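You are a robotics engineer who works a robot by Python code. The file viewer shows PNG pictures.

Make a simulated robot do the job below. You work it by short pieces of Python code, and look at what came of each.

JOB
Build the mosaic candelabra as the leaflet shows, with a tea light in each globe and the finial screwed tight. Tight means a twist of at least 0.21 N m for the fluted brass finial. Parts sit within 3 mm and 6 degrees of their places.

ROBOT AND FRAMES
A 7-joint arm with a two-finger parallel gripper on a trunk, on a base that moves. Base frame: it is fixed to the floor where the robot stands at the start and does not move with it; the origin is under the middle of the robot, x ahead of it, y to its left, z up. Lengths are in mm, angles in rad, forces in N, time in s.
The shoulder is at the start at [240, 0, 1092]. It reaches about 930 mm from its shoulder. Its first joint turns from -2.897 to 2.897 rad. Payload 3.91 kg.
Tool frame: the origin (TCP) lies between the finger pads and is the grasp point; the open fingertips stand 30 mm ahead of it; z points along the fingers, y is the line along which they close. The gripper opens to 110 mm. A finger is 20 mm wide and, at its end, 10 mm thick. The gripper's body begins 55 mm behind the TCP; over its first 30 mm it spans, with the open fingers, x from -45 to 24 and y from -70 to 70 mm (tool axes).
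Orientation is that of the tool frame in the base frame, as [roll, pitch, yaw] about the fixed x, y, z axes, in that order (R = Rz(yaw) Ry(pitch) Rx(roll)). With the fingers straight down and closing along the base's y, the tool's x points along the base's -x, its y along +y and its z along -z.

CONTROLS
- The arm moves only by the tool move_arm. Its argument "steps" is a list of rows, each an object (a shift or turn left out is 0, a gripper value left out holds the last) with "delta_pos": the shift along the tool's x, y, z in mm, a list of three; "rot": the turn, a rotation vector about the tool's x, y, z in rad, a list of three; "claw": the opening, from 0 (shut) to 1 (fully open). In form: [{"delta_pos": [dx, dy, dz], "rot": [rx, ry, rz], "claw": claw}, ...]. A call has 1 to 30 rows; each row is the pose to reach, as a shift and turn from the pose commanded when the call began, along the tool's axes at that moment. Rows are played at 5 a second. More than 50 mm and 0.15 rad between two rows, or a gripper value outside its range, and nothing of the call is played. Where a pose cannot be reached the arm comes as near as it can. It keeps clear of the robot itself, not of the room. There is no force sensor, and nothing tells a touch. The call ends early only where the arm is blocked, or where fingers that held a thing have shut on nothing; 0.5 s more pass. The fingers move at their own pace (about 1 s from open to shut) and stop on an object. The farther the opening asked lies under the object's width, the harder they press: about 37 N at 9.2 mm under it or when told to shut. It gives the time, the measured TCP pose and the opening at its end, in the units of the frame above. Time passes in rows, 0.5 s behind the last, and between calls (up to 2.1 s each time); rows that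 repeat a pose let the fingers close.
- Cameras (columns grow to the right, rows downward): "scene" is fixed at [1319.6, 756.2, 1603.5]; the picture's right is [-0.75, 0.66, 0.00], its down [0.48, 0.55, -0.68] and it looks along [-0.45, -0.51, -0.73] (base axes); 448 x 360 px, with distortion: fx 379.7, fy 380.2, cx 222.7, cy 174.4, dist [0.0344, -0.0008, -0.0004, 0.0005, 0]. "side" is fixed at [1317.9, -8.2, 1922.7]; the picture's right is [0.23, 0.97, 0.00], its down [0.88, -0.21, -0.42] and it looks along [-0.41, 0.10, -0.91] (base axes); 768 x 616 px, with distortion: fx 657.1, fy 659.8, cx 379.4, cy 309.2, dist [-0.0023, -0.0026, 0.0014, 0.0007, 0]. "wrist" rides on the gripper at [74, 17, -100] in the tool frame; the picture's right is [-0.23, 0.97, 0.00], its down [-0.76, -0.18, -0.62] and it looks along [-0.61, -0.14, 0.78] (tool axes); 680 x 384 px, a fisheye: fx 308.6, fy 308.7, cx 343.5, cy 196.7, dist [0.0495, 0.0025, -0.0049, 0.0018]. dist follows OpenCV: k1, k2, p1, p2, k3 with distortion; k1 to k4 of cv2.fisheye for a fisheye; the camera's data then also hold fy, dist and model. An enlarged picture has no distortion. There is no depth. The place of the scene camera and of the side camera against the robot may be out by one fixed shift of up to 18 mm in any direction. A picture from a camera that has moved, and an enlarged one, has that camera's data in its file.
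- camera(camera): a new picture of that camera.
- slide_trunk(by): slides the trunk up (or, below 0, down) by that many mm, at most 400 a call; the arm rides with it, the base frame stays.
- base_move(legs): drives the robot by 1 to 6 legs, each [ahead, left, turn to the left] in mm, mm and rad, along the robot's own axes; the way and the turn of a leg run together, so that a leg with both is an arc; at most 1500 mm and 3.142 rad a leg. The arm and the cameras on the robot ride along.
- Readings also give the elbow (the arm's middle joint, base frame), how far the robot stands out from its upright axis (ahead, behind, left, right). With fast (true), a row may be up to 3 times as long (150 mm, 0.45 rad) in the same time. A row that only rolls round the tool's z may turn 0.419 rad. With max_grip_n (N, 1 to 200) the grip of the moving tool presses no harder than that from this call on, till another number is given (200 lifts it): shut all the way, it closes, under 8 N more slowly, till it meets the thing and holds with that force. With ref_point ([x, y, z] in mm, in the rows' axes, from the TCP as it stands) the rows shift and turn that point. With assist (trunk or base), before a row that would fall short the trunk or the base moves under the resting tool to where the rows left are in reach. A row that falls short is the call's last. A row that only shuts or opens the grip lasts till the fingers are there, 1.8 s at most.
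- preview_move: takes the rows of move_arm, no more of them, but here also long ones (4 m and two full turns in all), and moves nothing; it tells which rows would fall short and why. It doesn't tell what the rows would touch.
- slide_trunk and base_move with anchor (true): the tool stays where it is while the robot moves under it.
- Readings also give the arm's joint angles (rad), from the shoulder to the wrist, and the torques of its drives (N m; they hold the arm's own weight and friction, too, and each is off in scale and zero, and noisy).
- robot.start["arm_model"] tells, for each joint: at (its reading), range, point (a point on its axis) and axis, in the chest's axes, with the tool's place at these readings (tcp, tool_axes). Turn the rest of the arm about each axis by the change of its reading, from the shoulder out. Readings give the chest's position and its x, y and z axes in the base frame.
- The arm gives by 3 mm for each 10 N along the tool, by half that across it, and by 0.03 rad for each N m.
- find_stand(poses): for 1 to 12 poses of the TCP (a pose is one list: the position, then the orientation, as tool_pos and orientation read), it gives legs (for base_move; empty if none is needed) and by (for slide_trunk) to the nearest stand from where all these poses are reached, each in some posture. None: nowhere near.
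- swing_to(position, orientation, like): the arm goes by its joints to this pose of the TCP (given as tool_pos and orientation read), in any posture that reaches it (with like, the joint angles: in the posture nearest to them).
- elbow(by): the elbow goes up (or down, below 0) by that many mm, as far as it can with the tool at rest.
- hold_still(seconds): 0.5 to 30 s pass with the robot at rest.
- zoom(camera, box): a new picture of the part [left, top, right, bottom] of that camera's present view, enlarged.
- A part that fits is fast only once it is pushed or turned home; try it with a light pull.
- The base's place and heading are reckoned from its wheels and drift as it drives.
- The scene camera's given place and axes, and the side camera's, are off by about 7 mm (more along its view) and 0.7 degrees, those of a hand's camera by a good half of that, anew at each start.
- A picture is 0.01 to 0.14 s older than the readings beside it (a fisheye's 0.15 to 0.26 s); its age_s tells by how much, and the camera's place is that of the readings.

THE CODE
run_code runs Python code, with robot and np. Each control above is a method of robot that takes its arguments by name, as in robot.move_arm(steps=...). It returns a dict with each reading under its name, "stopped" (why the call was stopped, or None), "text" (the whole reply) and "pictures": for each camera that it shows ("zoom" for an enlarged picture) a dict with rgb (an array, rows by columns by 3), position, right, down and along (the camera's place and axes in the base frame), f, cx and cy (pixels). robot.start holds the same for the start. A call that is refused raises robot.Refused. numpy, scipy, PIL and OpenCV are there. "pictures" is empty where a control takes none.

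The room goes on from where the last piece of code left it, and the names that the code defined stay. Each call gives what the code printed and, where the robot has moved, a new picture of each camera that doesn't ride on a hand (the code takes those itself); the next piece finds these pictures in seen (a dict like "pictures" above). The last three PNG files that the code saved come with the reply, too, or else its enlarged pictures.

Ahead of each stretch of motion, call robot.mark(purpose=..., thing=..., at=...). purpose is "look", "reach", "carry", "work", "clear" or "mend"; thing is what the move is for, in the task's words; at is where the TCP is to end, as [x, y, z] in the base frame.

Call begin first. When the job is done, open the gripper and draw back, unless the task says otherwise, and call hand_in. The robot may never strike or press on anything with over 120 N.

Request:
begin()

```text
The code runs in /workdir/runs/start0.
t: 0.0
tool_pos: [487.7, 476.1, 1017.6]
orientation: [-3.141, 0.001, -3.139]
grip_width: 110.0
joint angles: [-1.895, 1.688, 1.349, 1.597, 1.445, 1.787, -2.873]
joint torques: [1.63, 22.81, -10.88, -1.49, 0.06, 0.28, 0.18]
elbow: [159.1, 349.0, 1143.9]
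trunk travel left (down, up): [-607.0, 75.0]
robot x, y, heading: [-0.9, 2.5, -0.003]
stands out: [533.0, 340.0, 547.0, 340.0]
chest position: [139.5, 0.6, 1092.5]
chest axes: [[1.0, 0.0, 0.0], [0.0, 1.0, 0.0], [0.0, 0.0, 1.0]]
at 0 s; pictures: scene, side
```

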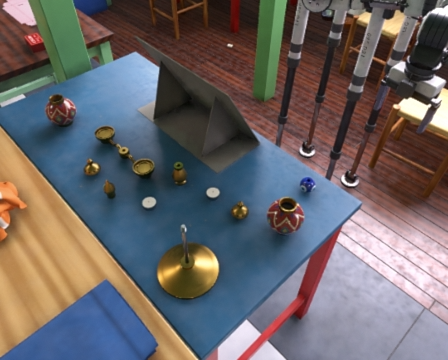

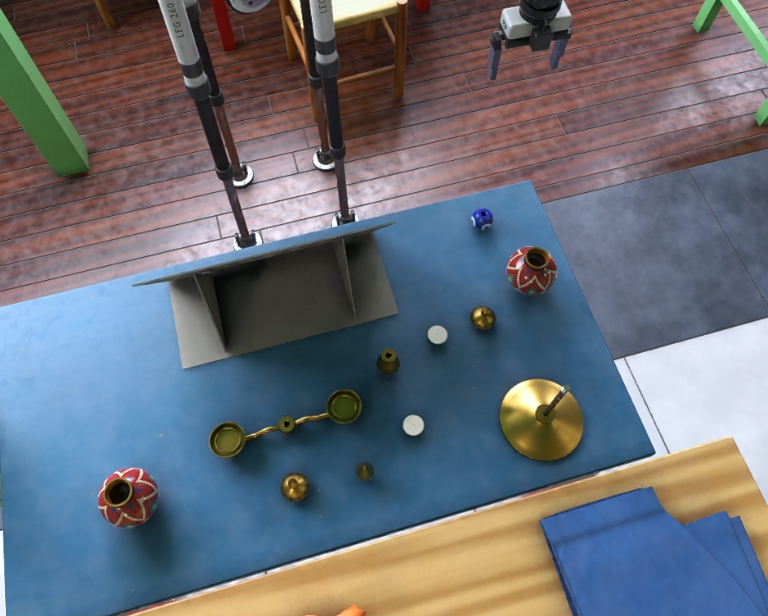

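```python
from PIL import Image
import cv2, json
print(robot.start.keys())
print(robot.start['text'])
print(robot.start['arm_model'])
r=robot.camera(camera='wrist')
print(r['text'])
p=r['pictures']['wrist']
print({k:v for k,v in p.items() if k!='rgb'})
Image.fromarray(p['rgb']).save('w.png')
r=robot.zoom(camera='side',box=[360,170,620,480])
p=r['pictures']['zoom'];print({k:v for k,v in p.items() if k!='rgb'},p['rgb'].shape)
Image.fromarray(p['rgb']).save('z1.png')
r=robot.zoom(camera='side',box=[80,320,440,560])
p=r['pictures']['zoom'];print({k:v for k,v in p.items() if k!='rgb'},p['rgb'].shape)
Image.fromarray(p['rgb']).save('z2.png')
```

```text
dict_keys(['stopped', 'text', 't', 'tool_pos', 'orientation', 'grip_width', 'joint angles', 'joint torques', 'elbow', 'trunk travel left (down, up)', 'robot x, y, heading', 'stands out', 'chest position', 'chest axes', 'pictures', 'arm_model'])
t: 0.0
tool_pos: [487.7, 476.1, 1017.6]
orientation: [-3.141, 0.001, -3.139]
grip_width: 110.0
joint angles: [-1.895, 1.688, 1.349, 1.597, 1.445, 1.787, -2.873]
joint torques: [1.63, 22.81, -10.88, -1.49, 0.06, 0.28, 0.18]
elbow: [159.1, 349.0, 1143.9]
trunk travel left (down, up): [-607.0, 75.0]
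robot x, y, heading: [-0.9, 2.5, -0.003]
stands out: [533.0, 340.0, 547.0, 340.0]
chest position: [139.5, 0.6, 1092.5]
chest axes: [[1.0, 0.0, 0.0], [0.0, 1.0, 0.0], [0.0, 0.0, 1.0]]
{'at': [-1.8949, 1.68791, 1.34949, 1.59767, 1.44531, 1.78722, -2.87229], 'range': [[-2.86234, 2.86234], [-1.15192, 2.16421], [-2.56563, 2.56563], [0.03491, 2.56563], [-2.86234, 2.86234], [-2.00713, 2.00713], [-3.00197, 3.00197]], 'point': [[100.0, 0.0, 100.0], [100.0, 0.0, 0.0], [65.8, 101.7, 12.6], [19.0, 349.0, 49.8], [117.2, 412.6, 78.9], [347.6, 476.4, 131.4], [347.6, 476.5, 61.4]], 'axis': [[0.0, 0.0, -1.0], [0.9479, 0.3185, 0.0], [-0.3163, 0.9414, 0.1169], [0.1717, 0.178, -0.9689], [0.9411, 0.261, 0.2148], [-0.2673, 0.9636, 0.0005], [-0.0001, 0.0005, -1.0]], 'slides': [False, False, False, False, False, False, False], 'tcp': [347.6, 476.5, -73.6], 'tool_axes': [[-1.0, -0.0013, 0.0001], [-0.0013, 1.0, 0.0005], [-0.0001, 0.0005, -1.0]]}
taken
{'position': array([ 414.1,  494.8, 1117.4]), 'right': array([2.250e-01, 9.743e-01, 4.000e-04]), 'down': array([ 0.761 , -0.1759,  0.6245]), 'along': array([ 0.6085, -0.1401, -0.7811]), 'f': 308.6, 'cx': 343.5, 'cy': 196.7, 'fy': 308.7, 'dist': array([ 0.0495,  0.0025, -0.0049,  0.0018]), 'model': 'fisheye', 'age_s': 0.183}
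{'position': array([1317.9,   -8.2, 1922.7]), 'right': array([0.2275, 0.9738, 0.    ]), 'down': array([ 0.8834, -0.2064, -0.4207]), 'along': array([-0.4097,  0.0957, -0.9072]), 'f': 1307.5, 'cx': 163.8, 'cy': 276.2, 'age_s': 0.076} (614, 768, 3)
{'position': array([1317.9,   -8.2, 1922.7]), 'right': array([0.2275, 0.9738, 0.    ]), 'down': array([ 0.8834, -0.2064, -0.4207]), 'along': array([-0.4097,  0.0957, -0.9072]), 'f': 1400.2, 'cx': 638.9, 'cy': 30.0, 'age_s': 0.076} (614, 768, 3)
at 0 s; pictures: w.png, z1.png, z2.png
```

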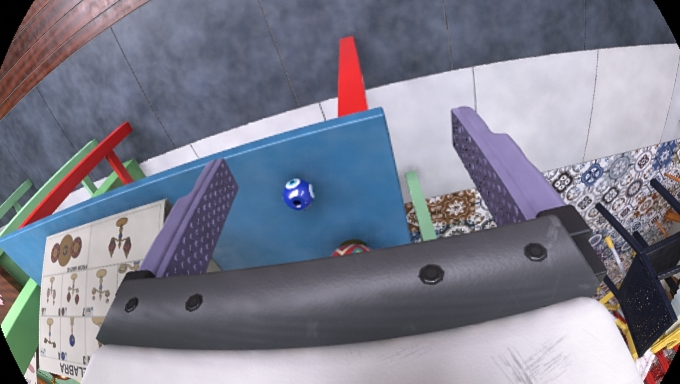

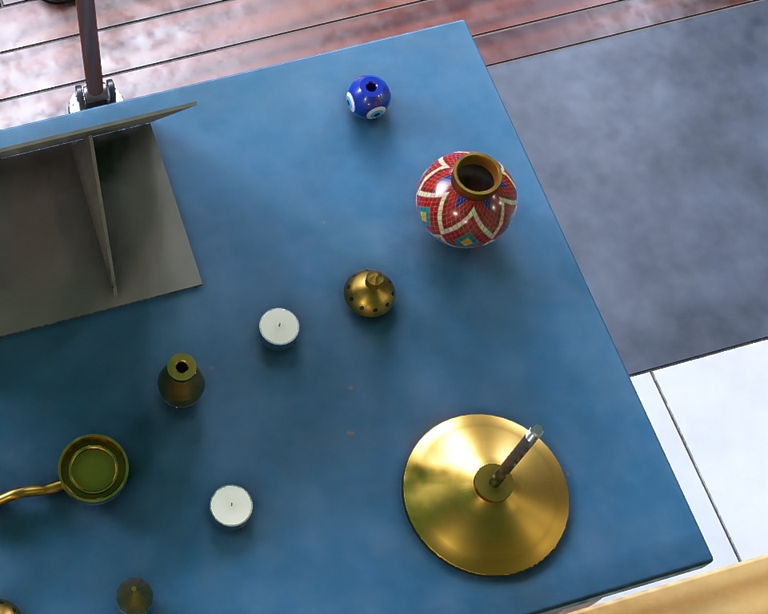

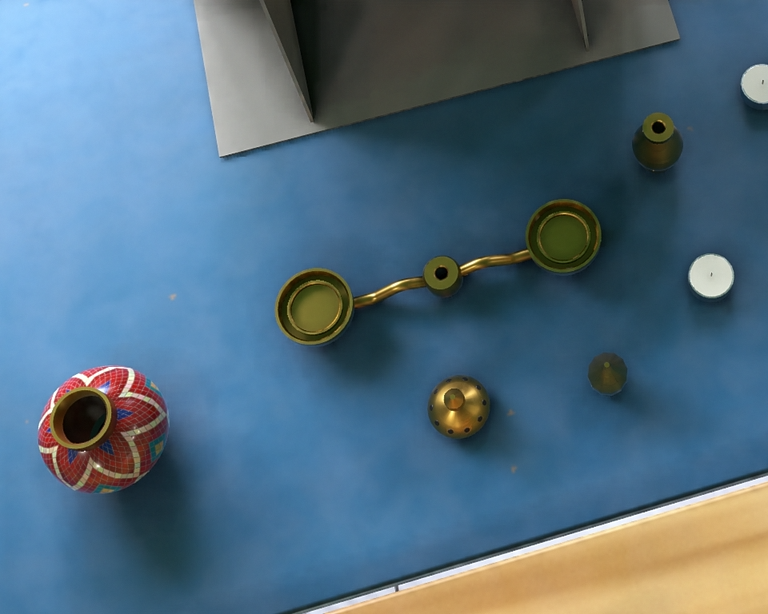

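```python
def zm(cam,box,name=None,rot=False):
    r=robot.zoom(camera=cam,box=box)
    p=r['pictures']['zoom']
    if name:
        im=Image.fromarray(p['rgb'])
        if rot: im=im.rotate(180)
        im.save(name)
    return p
p=zm('wrist',[20,190,190,384],'z1.png',True)
p=zm('scene',[130,150,330,310],'z2.png')
p=zm('scene',[30,80,200,220],'z3.png')
```

```text
at 0 s; pictures: z1.png, z2.png, z3.png
```

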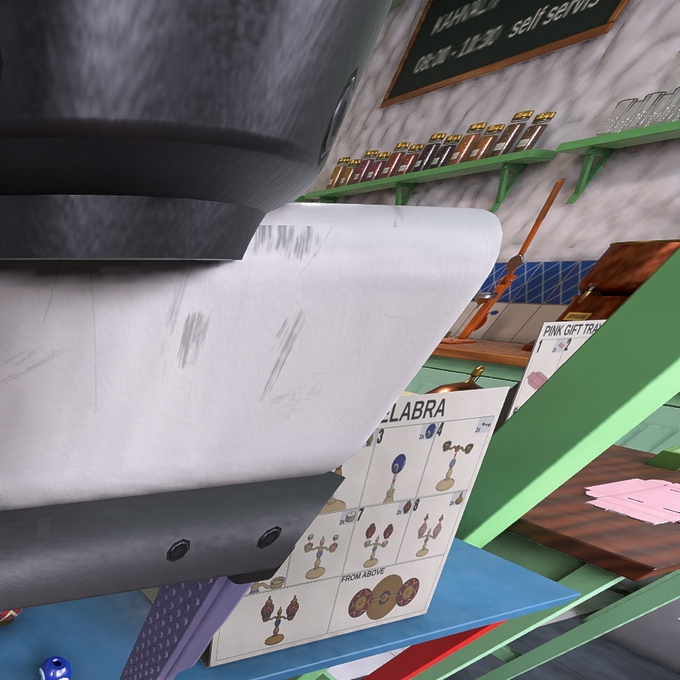

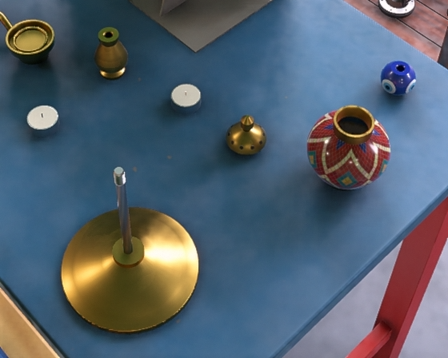

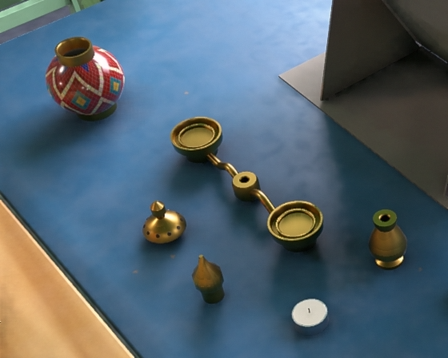

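```python
from scipy.spatial.transform import Rotation as Rot
def ray(p,u,v):
    if p.get('model')=='fisheye':
        K=np.array([[p['f'],0,p['cx']],[0,p['fy'],p['cy']],[0,0,1]])
        x,y=cv2.fisheye.undistortPoints(np.array([[[u,v]]],float),K,np.array(p['dist'],float))[0,0]
    elif p.get('dist') is not None:
        K=np.array([[p['f'],0,p['cx']],[0,p['fy'],p['cy']],[0,0,1]])
        x,y=cv2.undistortPoints(np.array([[[u,v]]],float),K,np.array(p['dist'],float))[0,0]
    else:
        x=(u-p['cx'])/p['f'];y=(v-p['cy'])/p.get('fy',p['f'])
    d=x*np.array(p['right'])+y*np.array(p['down'])+np.array(p['along'])
    return np.array(p['position'],float),d/np.linalg.norm(d)
def proj(p,X):
    X=np.atleast_2d(np.array(X,float))-p['position']
    c=np.stack([X@p['right'],X@p['down'],X@p['along']],1)
    if p.get('model')=='fisheye':
        K=np.array([[p['f'],0,p['cx']],[0,p['fy'],p['cy']],[0,0,1]])
        return cv2.fisheye.projectPoints(c[None],np.zeros(3),np.zeros(3),K,np.array(p['dist'],float))[0][0]
    if p.get('dist') is not None:
        K=np.array([[p['f'],0,p['cx']],[0,p['fy'],p['cy']],[0,0,1]])
        return cv2.projectPoints(c,np.zeros(3),np.zeros(3),K,np.array(p['dist'],float))[0][:,0]
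    return np.stack([c[:,0]/c[:,2]*p['f']+p['cx'],c[:,1]/c[:,2]*p.get('fy',p['f'])+p['cy']],1)
def tri(rays):
    A=np.zeros((3,3));b=np.zeros(3)
    for o,d in rays:
        M=np.eye(3)-np.outer(d,d);A+=M;b+=M@o
    X=np.linalg.solve(A,b)
    return X,[round(float(np.linalg.norm(np.cross(X-o,d))),2) for o,d in rays]
def onz(p,u,v,z):
    o,d=ray(p,u,v);return o+d*(z-o[2])/d[2]
np.set_printoptions(precision=2,suppress=True,linewidth=160)
S0=robot.start['pictures']['scene'];D0=robot.start['pictures']['side']
print({k:v for k,v in S0.items() if k!='rgb'})
pts={'tea1':((212.7,192),(437.5,334.5)),'tea2':((149,202),(413.5,425)),'rodtop':((183.5,227),(568,388)),'rodbase':((187,262),(545.5,413.5)),'bead':((308,180),(483,214)),'globe1':((288,204),(536.5,258)),'globe2':((57,99),(118.5,492)),'vase':((178.5,165.5),(388.5,355.5)),'hub':((123.5,150.5),(287,424)),'cupL':((105,132),(227,440)),'cupR':((143,166),(344,406.5)),'fin':((106.5,180.5),(364.5,467)),'cap1':((240.5,202),(485.5,309)),'cap2':((89.5,159.5),(292.5,483))}
for k,(a,b) in pts.items():
    print(k,*tri([ray(S0,*a),ray(D0,*b)]))
for k,(a,b) in {'tablecorner':((362,203),(531,181)),'tc2':((203,360),(655,454)),'stand1':((216,171),(398,314)),'stand2':((138,110),(183,367)),'top1':((228,97),(395,222)),'top2':((136,37),(133,285))}.items():
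    print(k,*tri([ray(S0,*a),ray(D0,*b)]))
```

```text
{'position': array([1319.6,  756.2, 1603.5]), 'right': array([-0.75,  0.66,  0.  ]), 'down': array([ 0.48,  0.55, -0.68]), 'along': array([-0.45, -0.51, -0.73]), 'f': 379.7, 'cx': 222.7, 'cy': 174.4, 'fy': 380.2, 'dist': array([ 0.03, -0.  , -0.  ,  0.  ,  0.  ]), 'model': 'radial', 'age_s': 0.044}
tea1 [876.7  208.14 770.93] [2.41, 2.41]
tea2 [1035.4   120.43  772.94] [2.23, 2.23]
rodtop [1074.27  351.63  938.25] [2.2, 2.2]
rodbase [1074.64  349.74  793.26] [3.52, 3.52]
bead [648.24 365.1  787.06] [2.67, 2.67]
globe1 [799.4  414.31 847.86] [2.36, 2.36]
globe2 [1051.59 -371.15  856.35] [0.12, 0.12]
vase [915.27 102.63 823.45] [1.66, 1.66]
hub [984.06 -98.15 781.19] [1.54, 1.54]
cupL [ 988.78 -203.96  789.34] [0.2, 0.2]
cupR [978.63   6.57 789.64] [1.74, 1.74]
fin [1097.85   18.09  822.63] [2.35, 2.35]
cap1 [858.61 304.07 800.62] [2.32, 2.32]
cap2 [1091.04 -104.12  806.25] [0.47, 0.47]
tablecorner [566.64 504.56 745.73] [2.75, 2.75]
tc2 [1177.25  531.86  745.21] [1.77, 1.77]
stand1 [813.62 146.61 764.02] [0.8, 0.8]
stand2 [ 824.77 -272.1   756.8 ] [1.33, 1.33]
top1 [ 765.75  146.65 1014.15] [3.36, 3.36]
top2 [ 781.03 -274.96 1015.84] [0.14, 0.14]
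at 0 s; pictures: none, as the robot has not moved
```

```python
for uv in [(242,178),(325,160),(248,242),(345,221),(75,172),(400,100),(318,118),(700,30),(764,122)]:
    print(uv,onz(D0,*uv,0))
p=zm('wrist',[35,300,105,380],'z1.png',True)
p=zm('wrist',[40,205,150,310],'z2.png',True)
p=zm('scene',[240,0,448,200],'z3.png')
```

```text
(242, 178) [-160.86 -164.85    0.  ]
(325, 160) [-170.57  137.91    0.  ]
(248, 242) [ 104.76 -182.05    0.  ]
(345, 221) [ 98.21 155.15   0.  ]
(75, 172) [-324.01 -743.63    0.  ]
(400, 100) [-379.89  468.34    0.  ]
(318, 118) [-365.59  149.63    0.  ]
(700, 30) [-459.73 1731.07    0.  ]
(764, 122) [  28.78 1761.97   -0.  ]
at 0 s; pictures: z1.png, z2.png, z3.png
```

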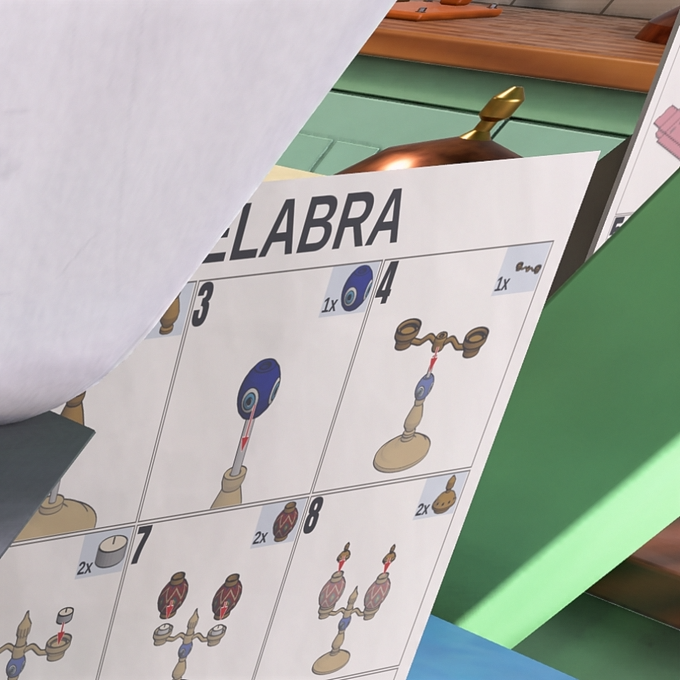

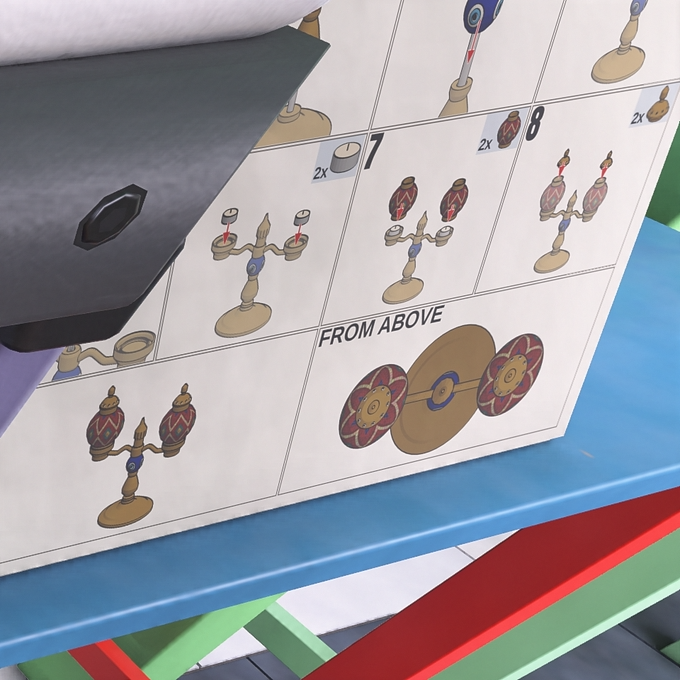

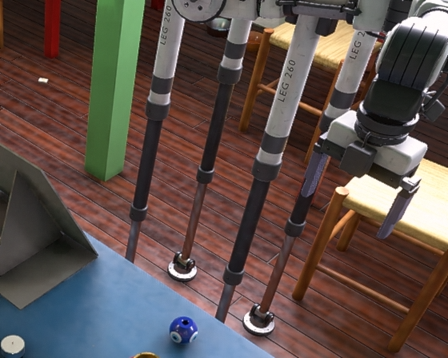

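```python
def zat(cam,X,half=None,base=None):
    if base is None: base={'scene':S0,'side':D0}.get(cam)
    if base is None: base=robot.camera(camera=cam)['pictures'][cam]
    u,v=proj(base,X)[0]
    if half is None: half={'scene':30,'side':50,'wrist':50}[cam]
    H,W=base['rgb'].shape[:2]
    box=[max(0,u-half),max(0,v-half*0.8),min(W,u+half),min(H,v+half*0.8)]
    return zm(cam,[int(round(b)) for b in box])
def crop(p,X,mm,out=400):
    # virtual crop around X, of half width mm; returns a picture dict
    u,v=proj(p,X)[0];d=(np.array(X)-p['position'])@p['along']
    h=mm*p['f']/d;s=out/(2*h)
    M=np.array([[s,0,out/2-s*u],[0,s,out/2-s*v]])
    q=dict(p);q['rgb']=cv2.warpAffine(p['rgb'],M,(out,out),flags=cv2.INTER_CUBIC)
    q['f']=p['f']*s;q['cx']=p['cx']*s+M[0,2];q['cy']=p['cy']*s+M[1,2]
    if 'fy' in q:q['fy']=p['fy']*s
    return q
def tile(ps,name,cols=None):
    ims=[p['rgb'] if isinstance(p,dict) else p for p in ps];cols=cols or len(ims)
    while len(ims)%cols: ims.append(np.zeros_like(ims[0]))
    Image.fromarray(np.vstack([np.hstack(ims[i:i+cols]) for i in range(0,len(ims),cols)])).save(name)
P0={'rodtop':[1074,351,925],'rodbase':[1074,350,793],'vase':[915,103,790],'bead':[648,365,770],'hub':[984,-98,770],'fin':[1098,18,790],'cupL':[989,-204,780],'cupR':[979,7,780],'tea1':[877,208,765],'tea2':[1035,120,765],'cap1':[859,304,778],'cap2':[1091,-104,780],'globe1':[799,414,805],'globe2':[1051,-371,805]}
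Z0={k:(zat('scene',X),zat('side',X)) for k,X in P0.items()}
C0={}
def show(keys,name,mm=45):
    for k in keys: C0[k]=[crop(p,P0[k],mm) for p in Z0[k]]
    tile([C0[k][0] for k in keys]+[C0[k][1] for k in keys],name,len(keys))
show(['rodtop','vase','bead'],'a.png');show(['hub','fin','cupR'],'b.png');show(['tea1','cap1','cap2'],'c.png')
print(Z0['vase'][0]['f'],Z0['vase'][1]['f'])
```

```text
2838.1 5044.9
at 0 s; pictures: a.png, b.png, c.png
```

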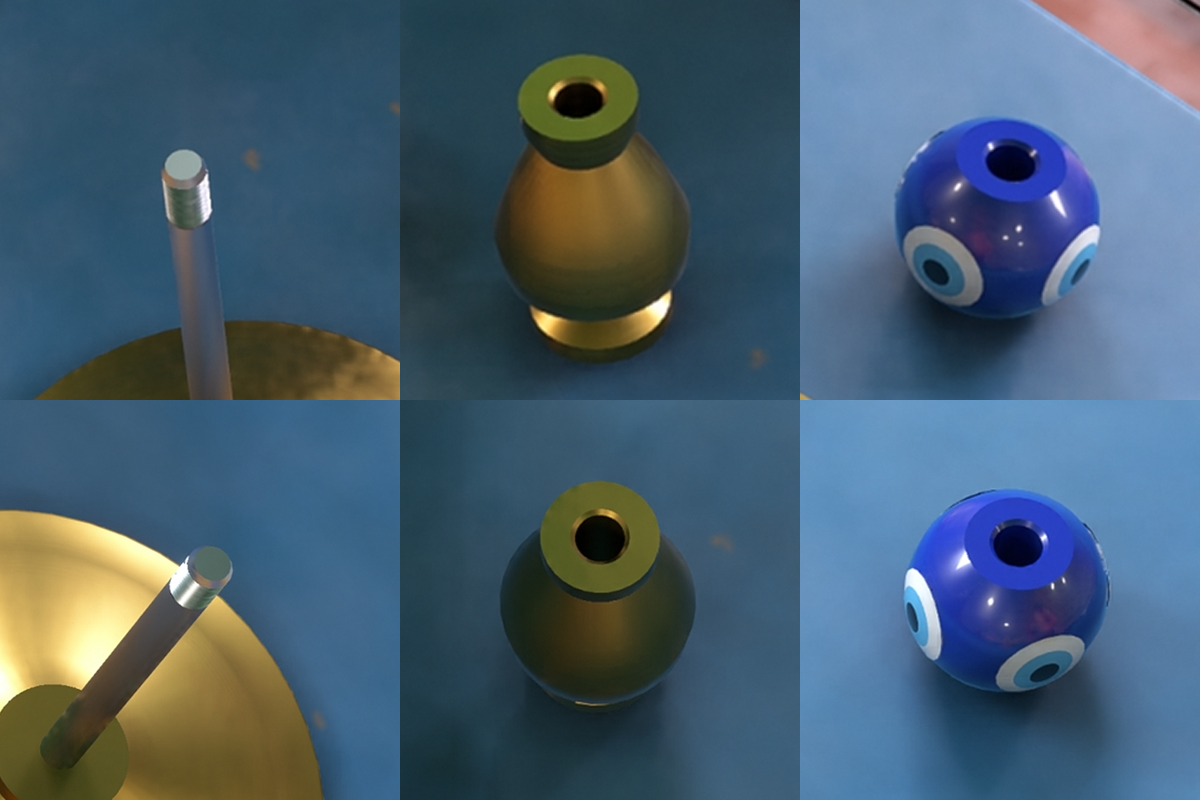

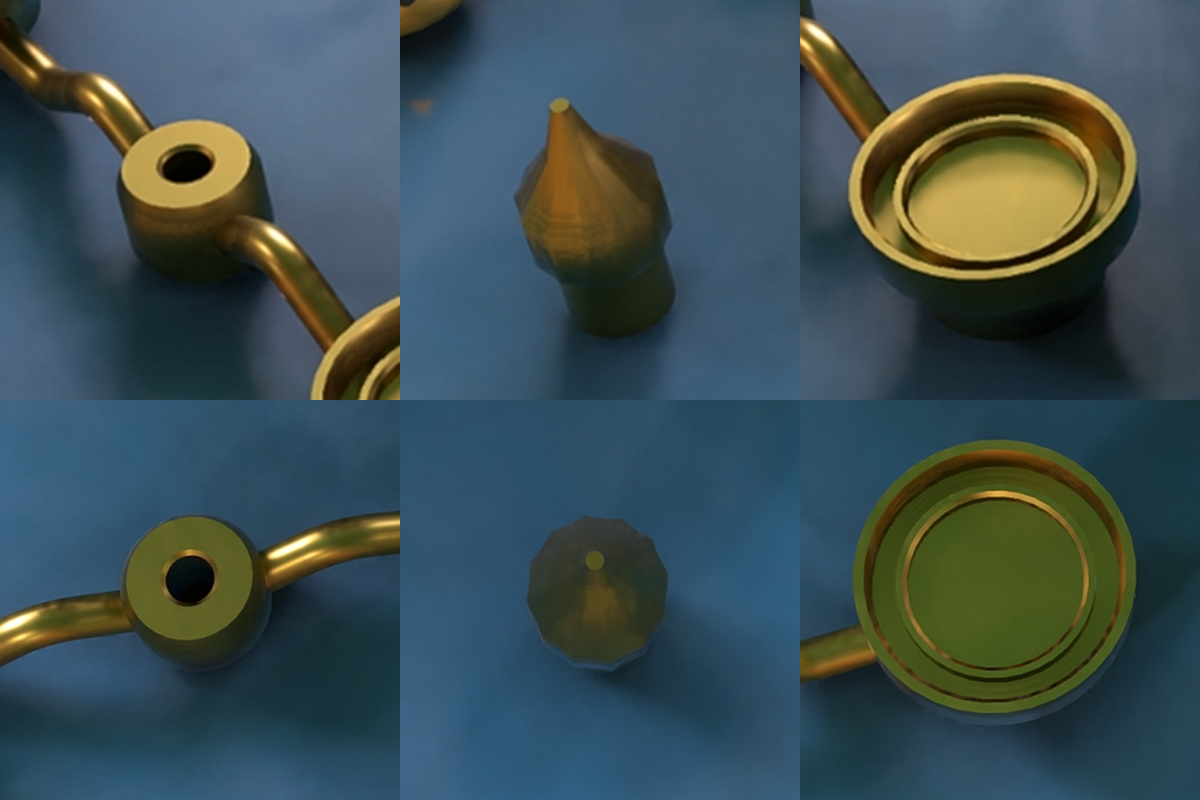

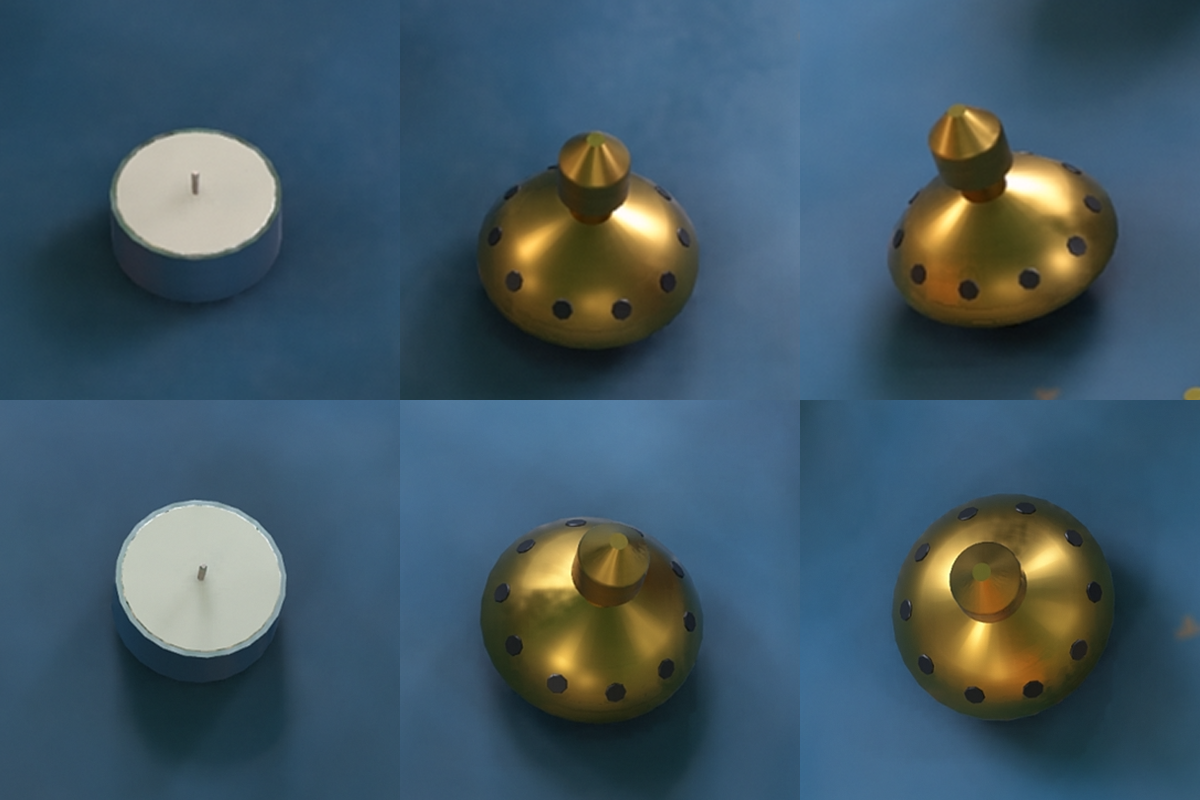

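```python
P0['tcp']=[487.7,476.1,1017.6]
Z0['tcp']=(zat('scene',P0['tcp'],40),zat('side',P0['tcp'],60))
show(['rodbase','cupL','tea2'],'a.png');show(['globe1','globe2'],'b.png',70)
C0['tcp']=[crop(p,P0['tcp'],90,600) for p in Z0['tcp']];tile(C0['tcp'],'c.png')
down=[np.pi,0,np.pi]
for poses in ([[1074,350,1030]+down,[915,103,790]+down,[648,365,785]+down,[1074,350,820]+down],
  [[1074,350,1030]+down,[1091,-104,790]+down,[1098,18,790]+down],
  [[1074,350,1030]+down,[1051,-371,810]+down]):
    print(robot.find_stand(poses=poses)['text'])
```

```text
legs: [[375.0, 75.0, 0.0]]
by: 0.0
legs: [[375.0, 75.0, 0.0]]
by: 0.0
legs: [[450.0, 0.0, 0.0]]
by: 0.0
at 0 s; pictures: scene, side, a.png, b.png, c.png
```

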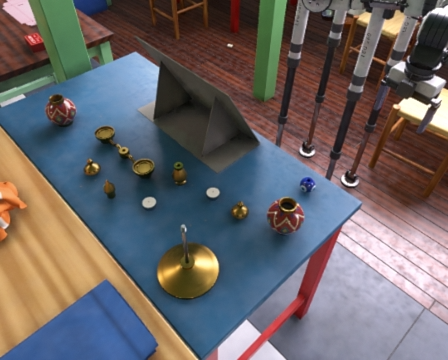

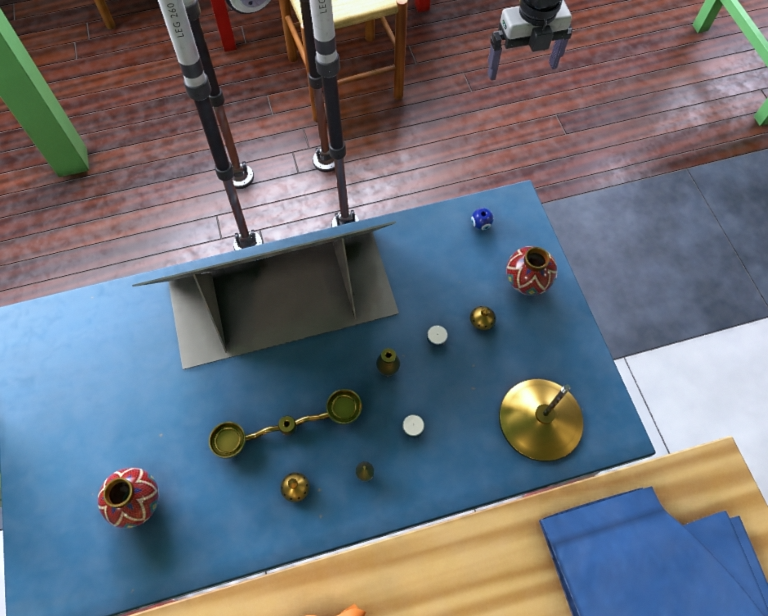

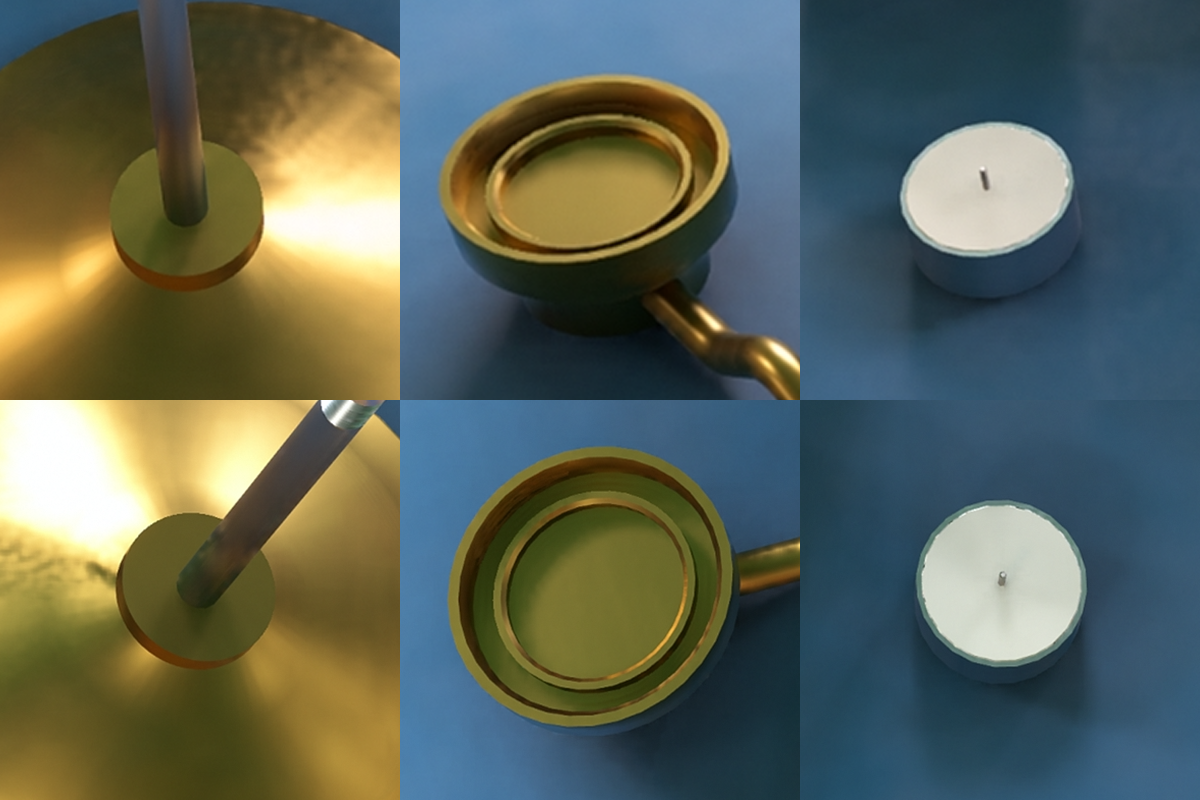

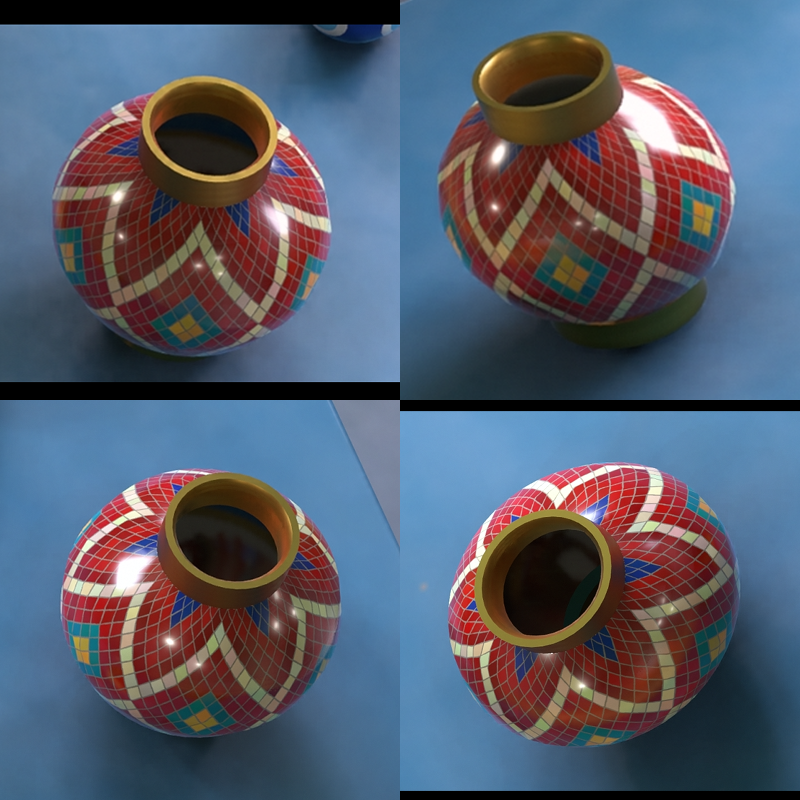

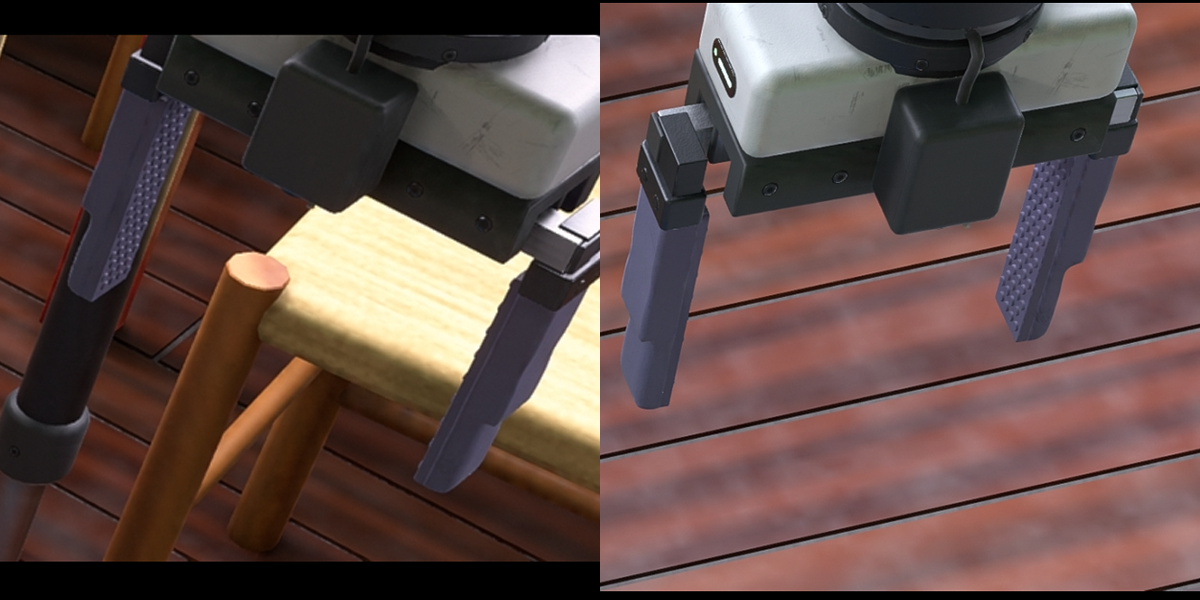

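```python
obs={'rodtop':((184,163),(210,165)),'vase':((178,98),(200,136)),'bead':((211,161),(219.5,143)),'hub':((186.5,163.5),(189.5,178)),'fin':((159.5,105),(194.5,160.5)),'cupR':((193,176),(194.5,176)),'tea1':((195.5,192),(201,178)),'cap1':((195,138),(219,141)),'cap2':((158,110),(181,172)),
'rodbase':((186,208),(198,187)),'cupL':((186,169),(191,187)),'tea2':((187,189),(202,183)),'globe1':((209.5,129),(234,131.5)),'globe2':((142,71.5),(146,179.5))}
R0={k:[ray(C0[k][i],*o[i]) for i in (0,1)] for k,o in obs.items()}
for k in obs: print(k,*tri(R0[k]))
for uv in [(0,305),(531,181),(655,454),(110,616)]: print(onz(D0,*uv,752))
# finger tips: inner front corners
print(tri([ray(C0['tcp'][0],92,302),ray(C0['tcp'][1],67,406)]))
print(tri([ray(C0['tcp'][0],416,479),ray(C0['tcp'][1],417,341)]))
pa=zm('scene',[260,0,420,200],'a.png');pb=zm('side',[140,0,400,260],'b.png')
```

```text
rodtop [1073.38  349.82  940.4 ] [2.75, 2.75]
vase [915.1  102.67 824.65] [2.18, 2.18]
bead [647.62 366.95 787.07] [2.71, 2.71]
hub [983.27 -98.68 781.49] [1.39, 1.39]
fin [1097.82   17.74  823.34] [1.98, 1.98]
cupR [977.47   6.6  787.95] [1.78, 1.78]
tea1 [876.05 208.25 769.51] [2.34, 2.34]
cap1 [859.36 304.5  803.69] [2.69, 2.69]
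cap2 [1091.36 -104.65  809.44] [1.43, 1.43]
rodbase [1074.46  349.78  793.69] [3.25, 3.25]
cupL [ 989.3  -203.92  790.01] [0.8, 0.8]
tea2 [1035.33  120.35  771.76] [2.31, 2.31]
globe1 [800.81 415.36 850.58] [2.85, 2.85]
globe2 [1053.82 -369.67  861.68] [0.13, 0.13]
[ 609.25 -612.04  752.  ]
[567.51 503.21 752.  ]
[1176.29  528.97  752.  ]
[1219.63 -432.8   752.  ]
(array([477.35, 412.81, 976.29]), [1.85, 1.85])
(array([476.87, 526.83, 975.92]), [2.27, 2.27])
at 0 s; pictures: a.png, b.png
```

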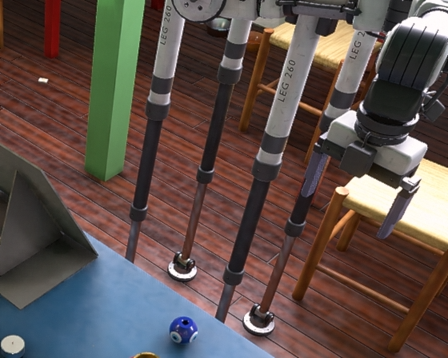

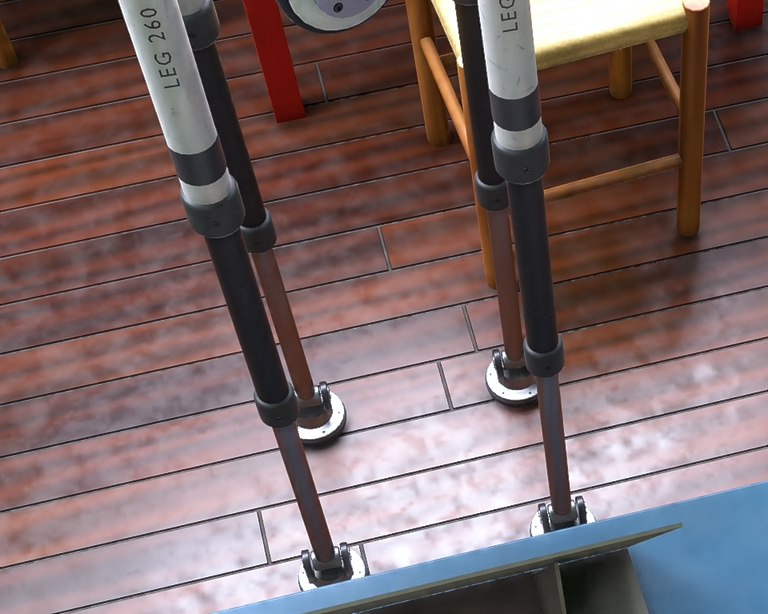

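```python
print(tri([ray(pa,266,168),ray(pb,521,158)]),tri([ray(pa,158,109),ray(pb,212,210)]))
print(tri([ray(pa,234,276),ray(pb,544,357)]),tri([ray(pa,139,214),ray(pb,277,407)]))
W0=robot.camera(camera='wrist')['pictures']['wrist']
wb=zm('wrist',[270,165,326,221],'a.png')
print(wb['f'],wb['rgb'].shape)
wf1=zm('wrist',[190,145,260,215],'b.png')
wf2=zm('wrist',[430,95,500,165],'c.png')
```

```text
(array([ 97.  , 146.23, 706.03]), [1.76, 1.76]) (array([  92.26, -175.78,  704.93]), [2.58, 2.58])
(array([ 99.85, 150.6 , 380.23]), [0.15, 0.15]) (array([  98.15, -179.86,  378.82]), [0.36, 0.36])
2536.7 (680, 680, 3)
at 0 s; pictures: a.png, b.png, c.png
```

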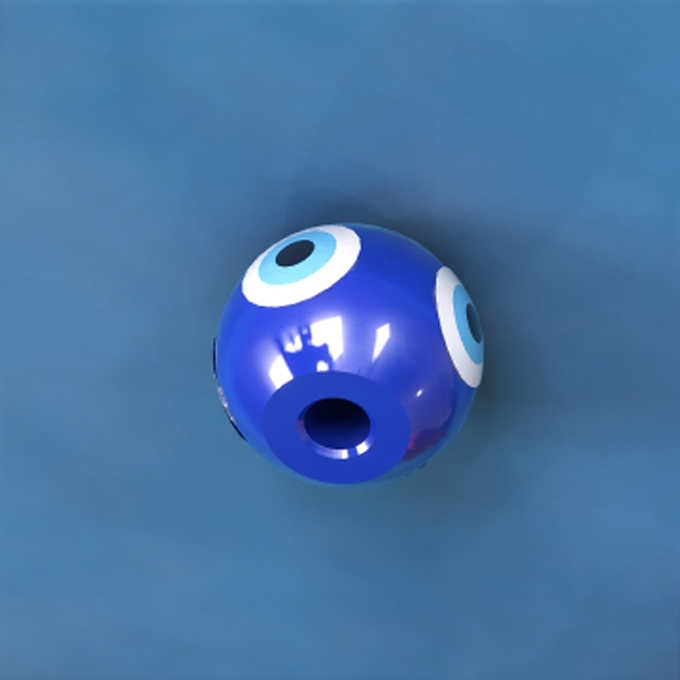

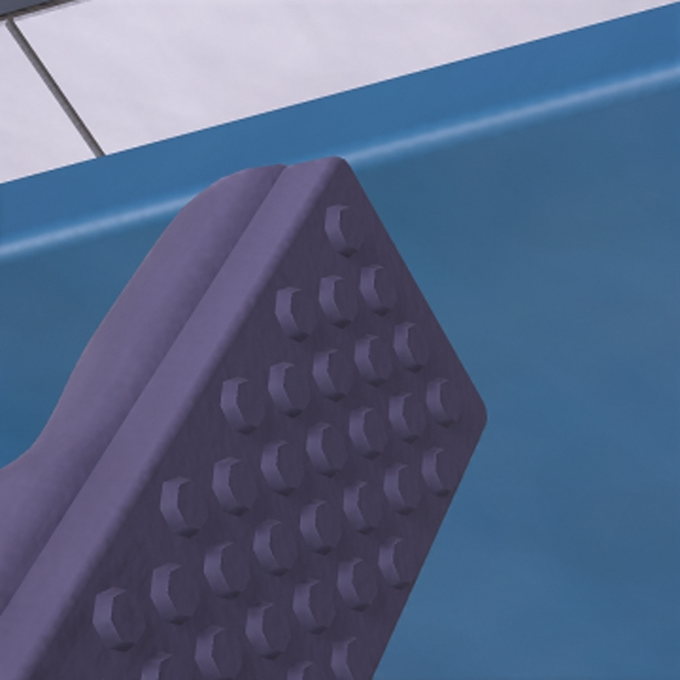

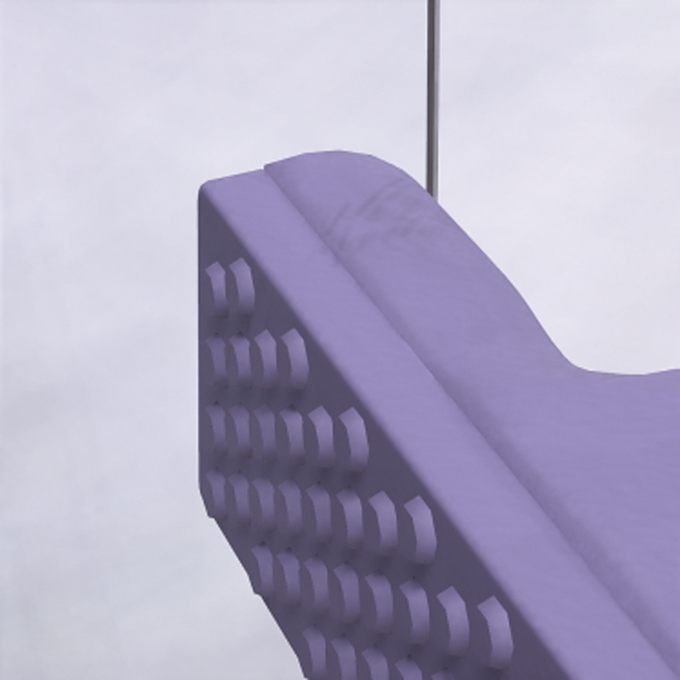

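```python
AM=robot.start['arm_model']
def fk(q,chest=np.zeros(3),CA=np.eye(3)):
    R=np.eye(3);t=np.zeros(3);pts=[];axs=[]
    for i in range(7):
        p=np.array(AM['point'][i]);a=np.array(AM['axis'][i]);a=a/np.linalg.norm(a)
        pts.append(chest+CA@(R@p+t));axs.append(CA@R@a)
        Ri=Rot.from_rotvec(a*(q[i]-AM['at'][i])).as_matrix()
        t=t+R@(p-Ri@p);R=R@Ri
    return chest+CA@(R@np.array(AM['tcp'])+t),CA@R@np.array(AM['tool_axes']).T,np.array(pts),np.array(axs)
print(fk(np.zeros(7)))
r=robot.preview_move(steps=[{'delta_pos':[-50,-350,50],'rot':[0,0,0]}])
print(r)
# wrist camera check against the fingertips
Rt=Rot.from_euler('xyz',robot.start['orientation']).as_matrix();pt=np.array(robot.start['tool_pos'])
for p,uv in [(wf1,(345,155)),(wf1,(489,416)),(wf2,(198,182)),(wf2,(198,492))]:
    o,d=ray(p,*uv);o=Rt.T@(o-pt);d=Rt.T@d
    print(o,o+d*(30-o[2])/d[2])
```

```text
(array([ 100.04,    0.09, -925.04]), array([[-1., -0.,  0.],
       [-0.,  1.,  0.],
       [-0.,  0., -1.]]), array([[ 100.  ,    0.  ,  100.  ],
       [ 100.  ,    0.  ,    0.  ],
       [  99.98,    0.03, -108.03],
       [ 135.26,    0.08, -360.  ],
       [  99.95,    0.09, -475.27],
       [ 100.04,    0.2 , -720.04],
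       [ 100.02,    0.15, -790.04]]), array([[ 0.,  0., -1.],
       [ 0., -1.,  0.],
       [ 0., -0., -1.],
       [ 0., -1.,  0.],
       [ 0.,  0., -1.],
       [-0., -1., -0.],
       [ 0.,  0., -1.]]))
{'stopped': None, 'text': "would fall short: row 1 (row 1: the arm would meet the robot's body; short by 283.0 mm and 0.0 rad; another posture of the arm reaches the last pose; with assist the robot looks for a place from which the rows are in reach)", 'would fall short': "row 1 (row 1: the arm would meet the robot's body; short by 283.0 mm and 0.0 rad; another posture of the arm reaches the last pose; with assist the robot looks for a place from which the rows are in reach)", 'pictures': {}}
[ 73.45  18.83 -99.88] [ 11.16 -58.31  30.  ]
[ 73.45  18.83 -99.88] [ -8.65 -58.5   30.  ]
[ 73.45  18.83 -99.88] [11.58 55.25 30.  ]
[ 73.45  18.83 -99.88] [-8.04 55.18 30.  ]
at 0 s; pictures: scene, side
```

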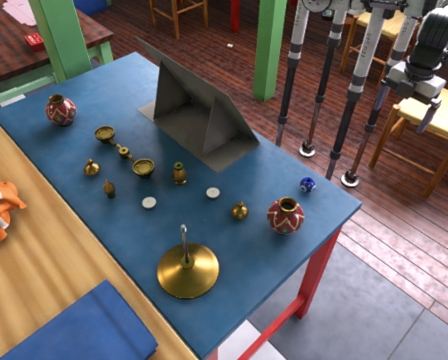

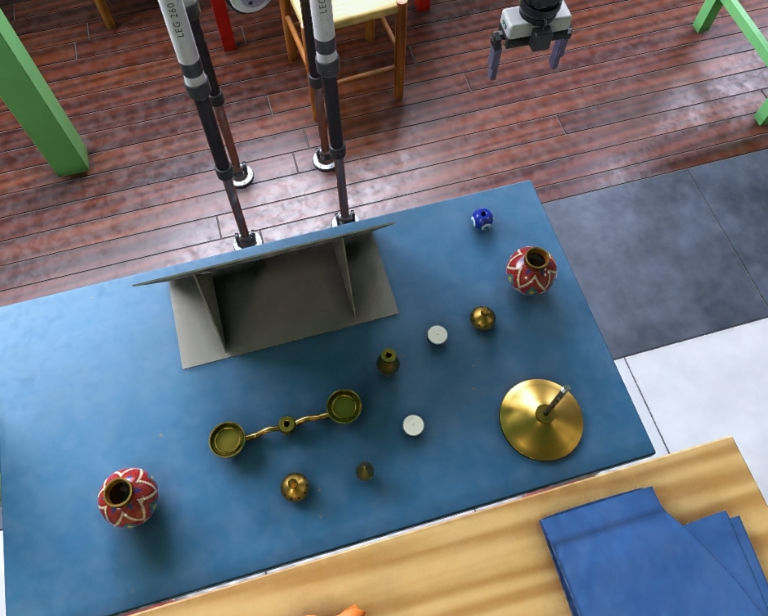

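```python
from scipy.optimize import least_squares
CP=[np.array(S0['position']),np.array(D0['position'])]
def fixray(r,i,x):
    return r[0]+x[6*i:6*i+3],Rot.from_rotvec(x[6*i+3:6*i+6]*1e-3).apply(r[1])
R0['f1']=[ray(C0['tcp'][0],92,302),ray(C0['tcp'][1],67,406)];R0['f2']=[ray(C0['tcp'][0],416,479),ray(C0['tcp'][1],417,341)]
known={'f1':(pt+Rt@[-10,-56.8,30],1.5),'f2':(pt+Rt@[-10,56.8,30],1.5)}
wr0={'bead':[(ray(wb,337,428),3.0)]}
def perp(X,r): return np.cross(X-r[0],r[1])
def ba0():
    names=list(R0);X0=np.array([tri(R0[k])[0] for k in names])
    def res(v):
        x=v[:12];s=v[12:15];X=dict(zip(names,v[15:].reshape(-1,3)));o=[]
        o+=[s/9,(x[0:3]-s)/5,(x[6:9]-s)/5,x[3:6]/8,x[9:12]/8]
        for k in names:
            for i in (0,1): o.append(perp(X[k],fixray(R0[k][i],i,x))/(0.6 if k[0]=='f' and k!='fin' else 0.2))
        for k,(Y,sg) in known.items(): o.append((X[k]-Y)/sg)
        for k,l in wr0.items():
            for r,sg in l:o.append(perp(X[k],r)/sg)
        o.append([(X[a][2]-X[b][2])/0.2 for a,b in [('tea1','tea2'),('cap1','cap2'),('globe1','globe2'),('cupL','cupR')]])
        o.append((X['rodtop']-X['rodbase'])[:2]/0.2)
        return np.concatenate(o)
    s=least_squares(res,np.r_[np.zeros(15),X0.ravel()])
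    print(s.cost,s.x[:15]);return s.x[:12],dict(zip(names,s.x[15:].reshape(-1,3)))
CX,X=ba0()
for k in X:print(k,X[k])
def tri2(a,b): return tri([fixray(a,0,CX),fixray(b,1,CX)])
for k,(a,b) in {'tablecorner':((362,203),(531,181)),'stand1':((216,171),(398,314)),'stand2':((138,110),(183,367)),'top1':((228,97),(395,222)),'top2':((136,37),(133,285))}.items():
    print(k,*tri2(ray(S0,*a),ray(D0,*b)))
print(tri2(ray(pa,266,168),ray(pb,521,158)),tri2(ray(pa,158,109),ray(pb,212,210)))
```

```text
8.259810353327065 [ 9.76 -0.11  2.09  5.59  4.41  0.7  12.05  6.28  1.76 -1.68  0.68 -6.01  9.45  2.67  1.67]
rodtop [1084.85  355.47  944.78]
vase [925.7  109.71 828.22]
bead [662.54 373.96 796.14]
hub [992.17 -92.29 782.15]
fin [1107.11   23.7   824.05]
cupR [986.97  13.22 789.65]
tea1 [887.18 215.19 774.13]
cap1 [871.36 311.15 809.36]
cap2 [1100.13  -98.87  809.26]
rodbase [1085.    355.46  797.2 ]
cupL [ 997.67 -197.94  789.62]
tea2 [1045.13  126.7   774.08]
globe1 [814.72 421.55 858.62]
globe2 [1061.35 -365.53  858.69]
f1 [497.34 419.56 987.4 ]
f2 [497.71 532.32 987.75]
tablecorner [583.62 510.65 757.2 ] [0.56, 0.56]
stand1 [824.95 154.03 769.02] [1.29, 1.29]
stand2 [ 833.17 -265.22  757.4 ] [0.92, 0.92]
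top1 [ 779.06  154.45 1019.75] [2.19, 2.19]
top2 [ 790.96 -267.26 1017.56] [0.4, 0.4]
(array([118.47, 156.89, 719.56]), [3.18, 3.18]) (array([ 110.19, -163.14,  715.54]), [2.63, 2.63])
at 0 s; pictures: none, as the robot has not moved
```

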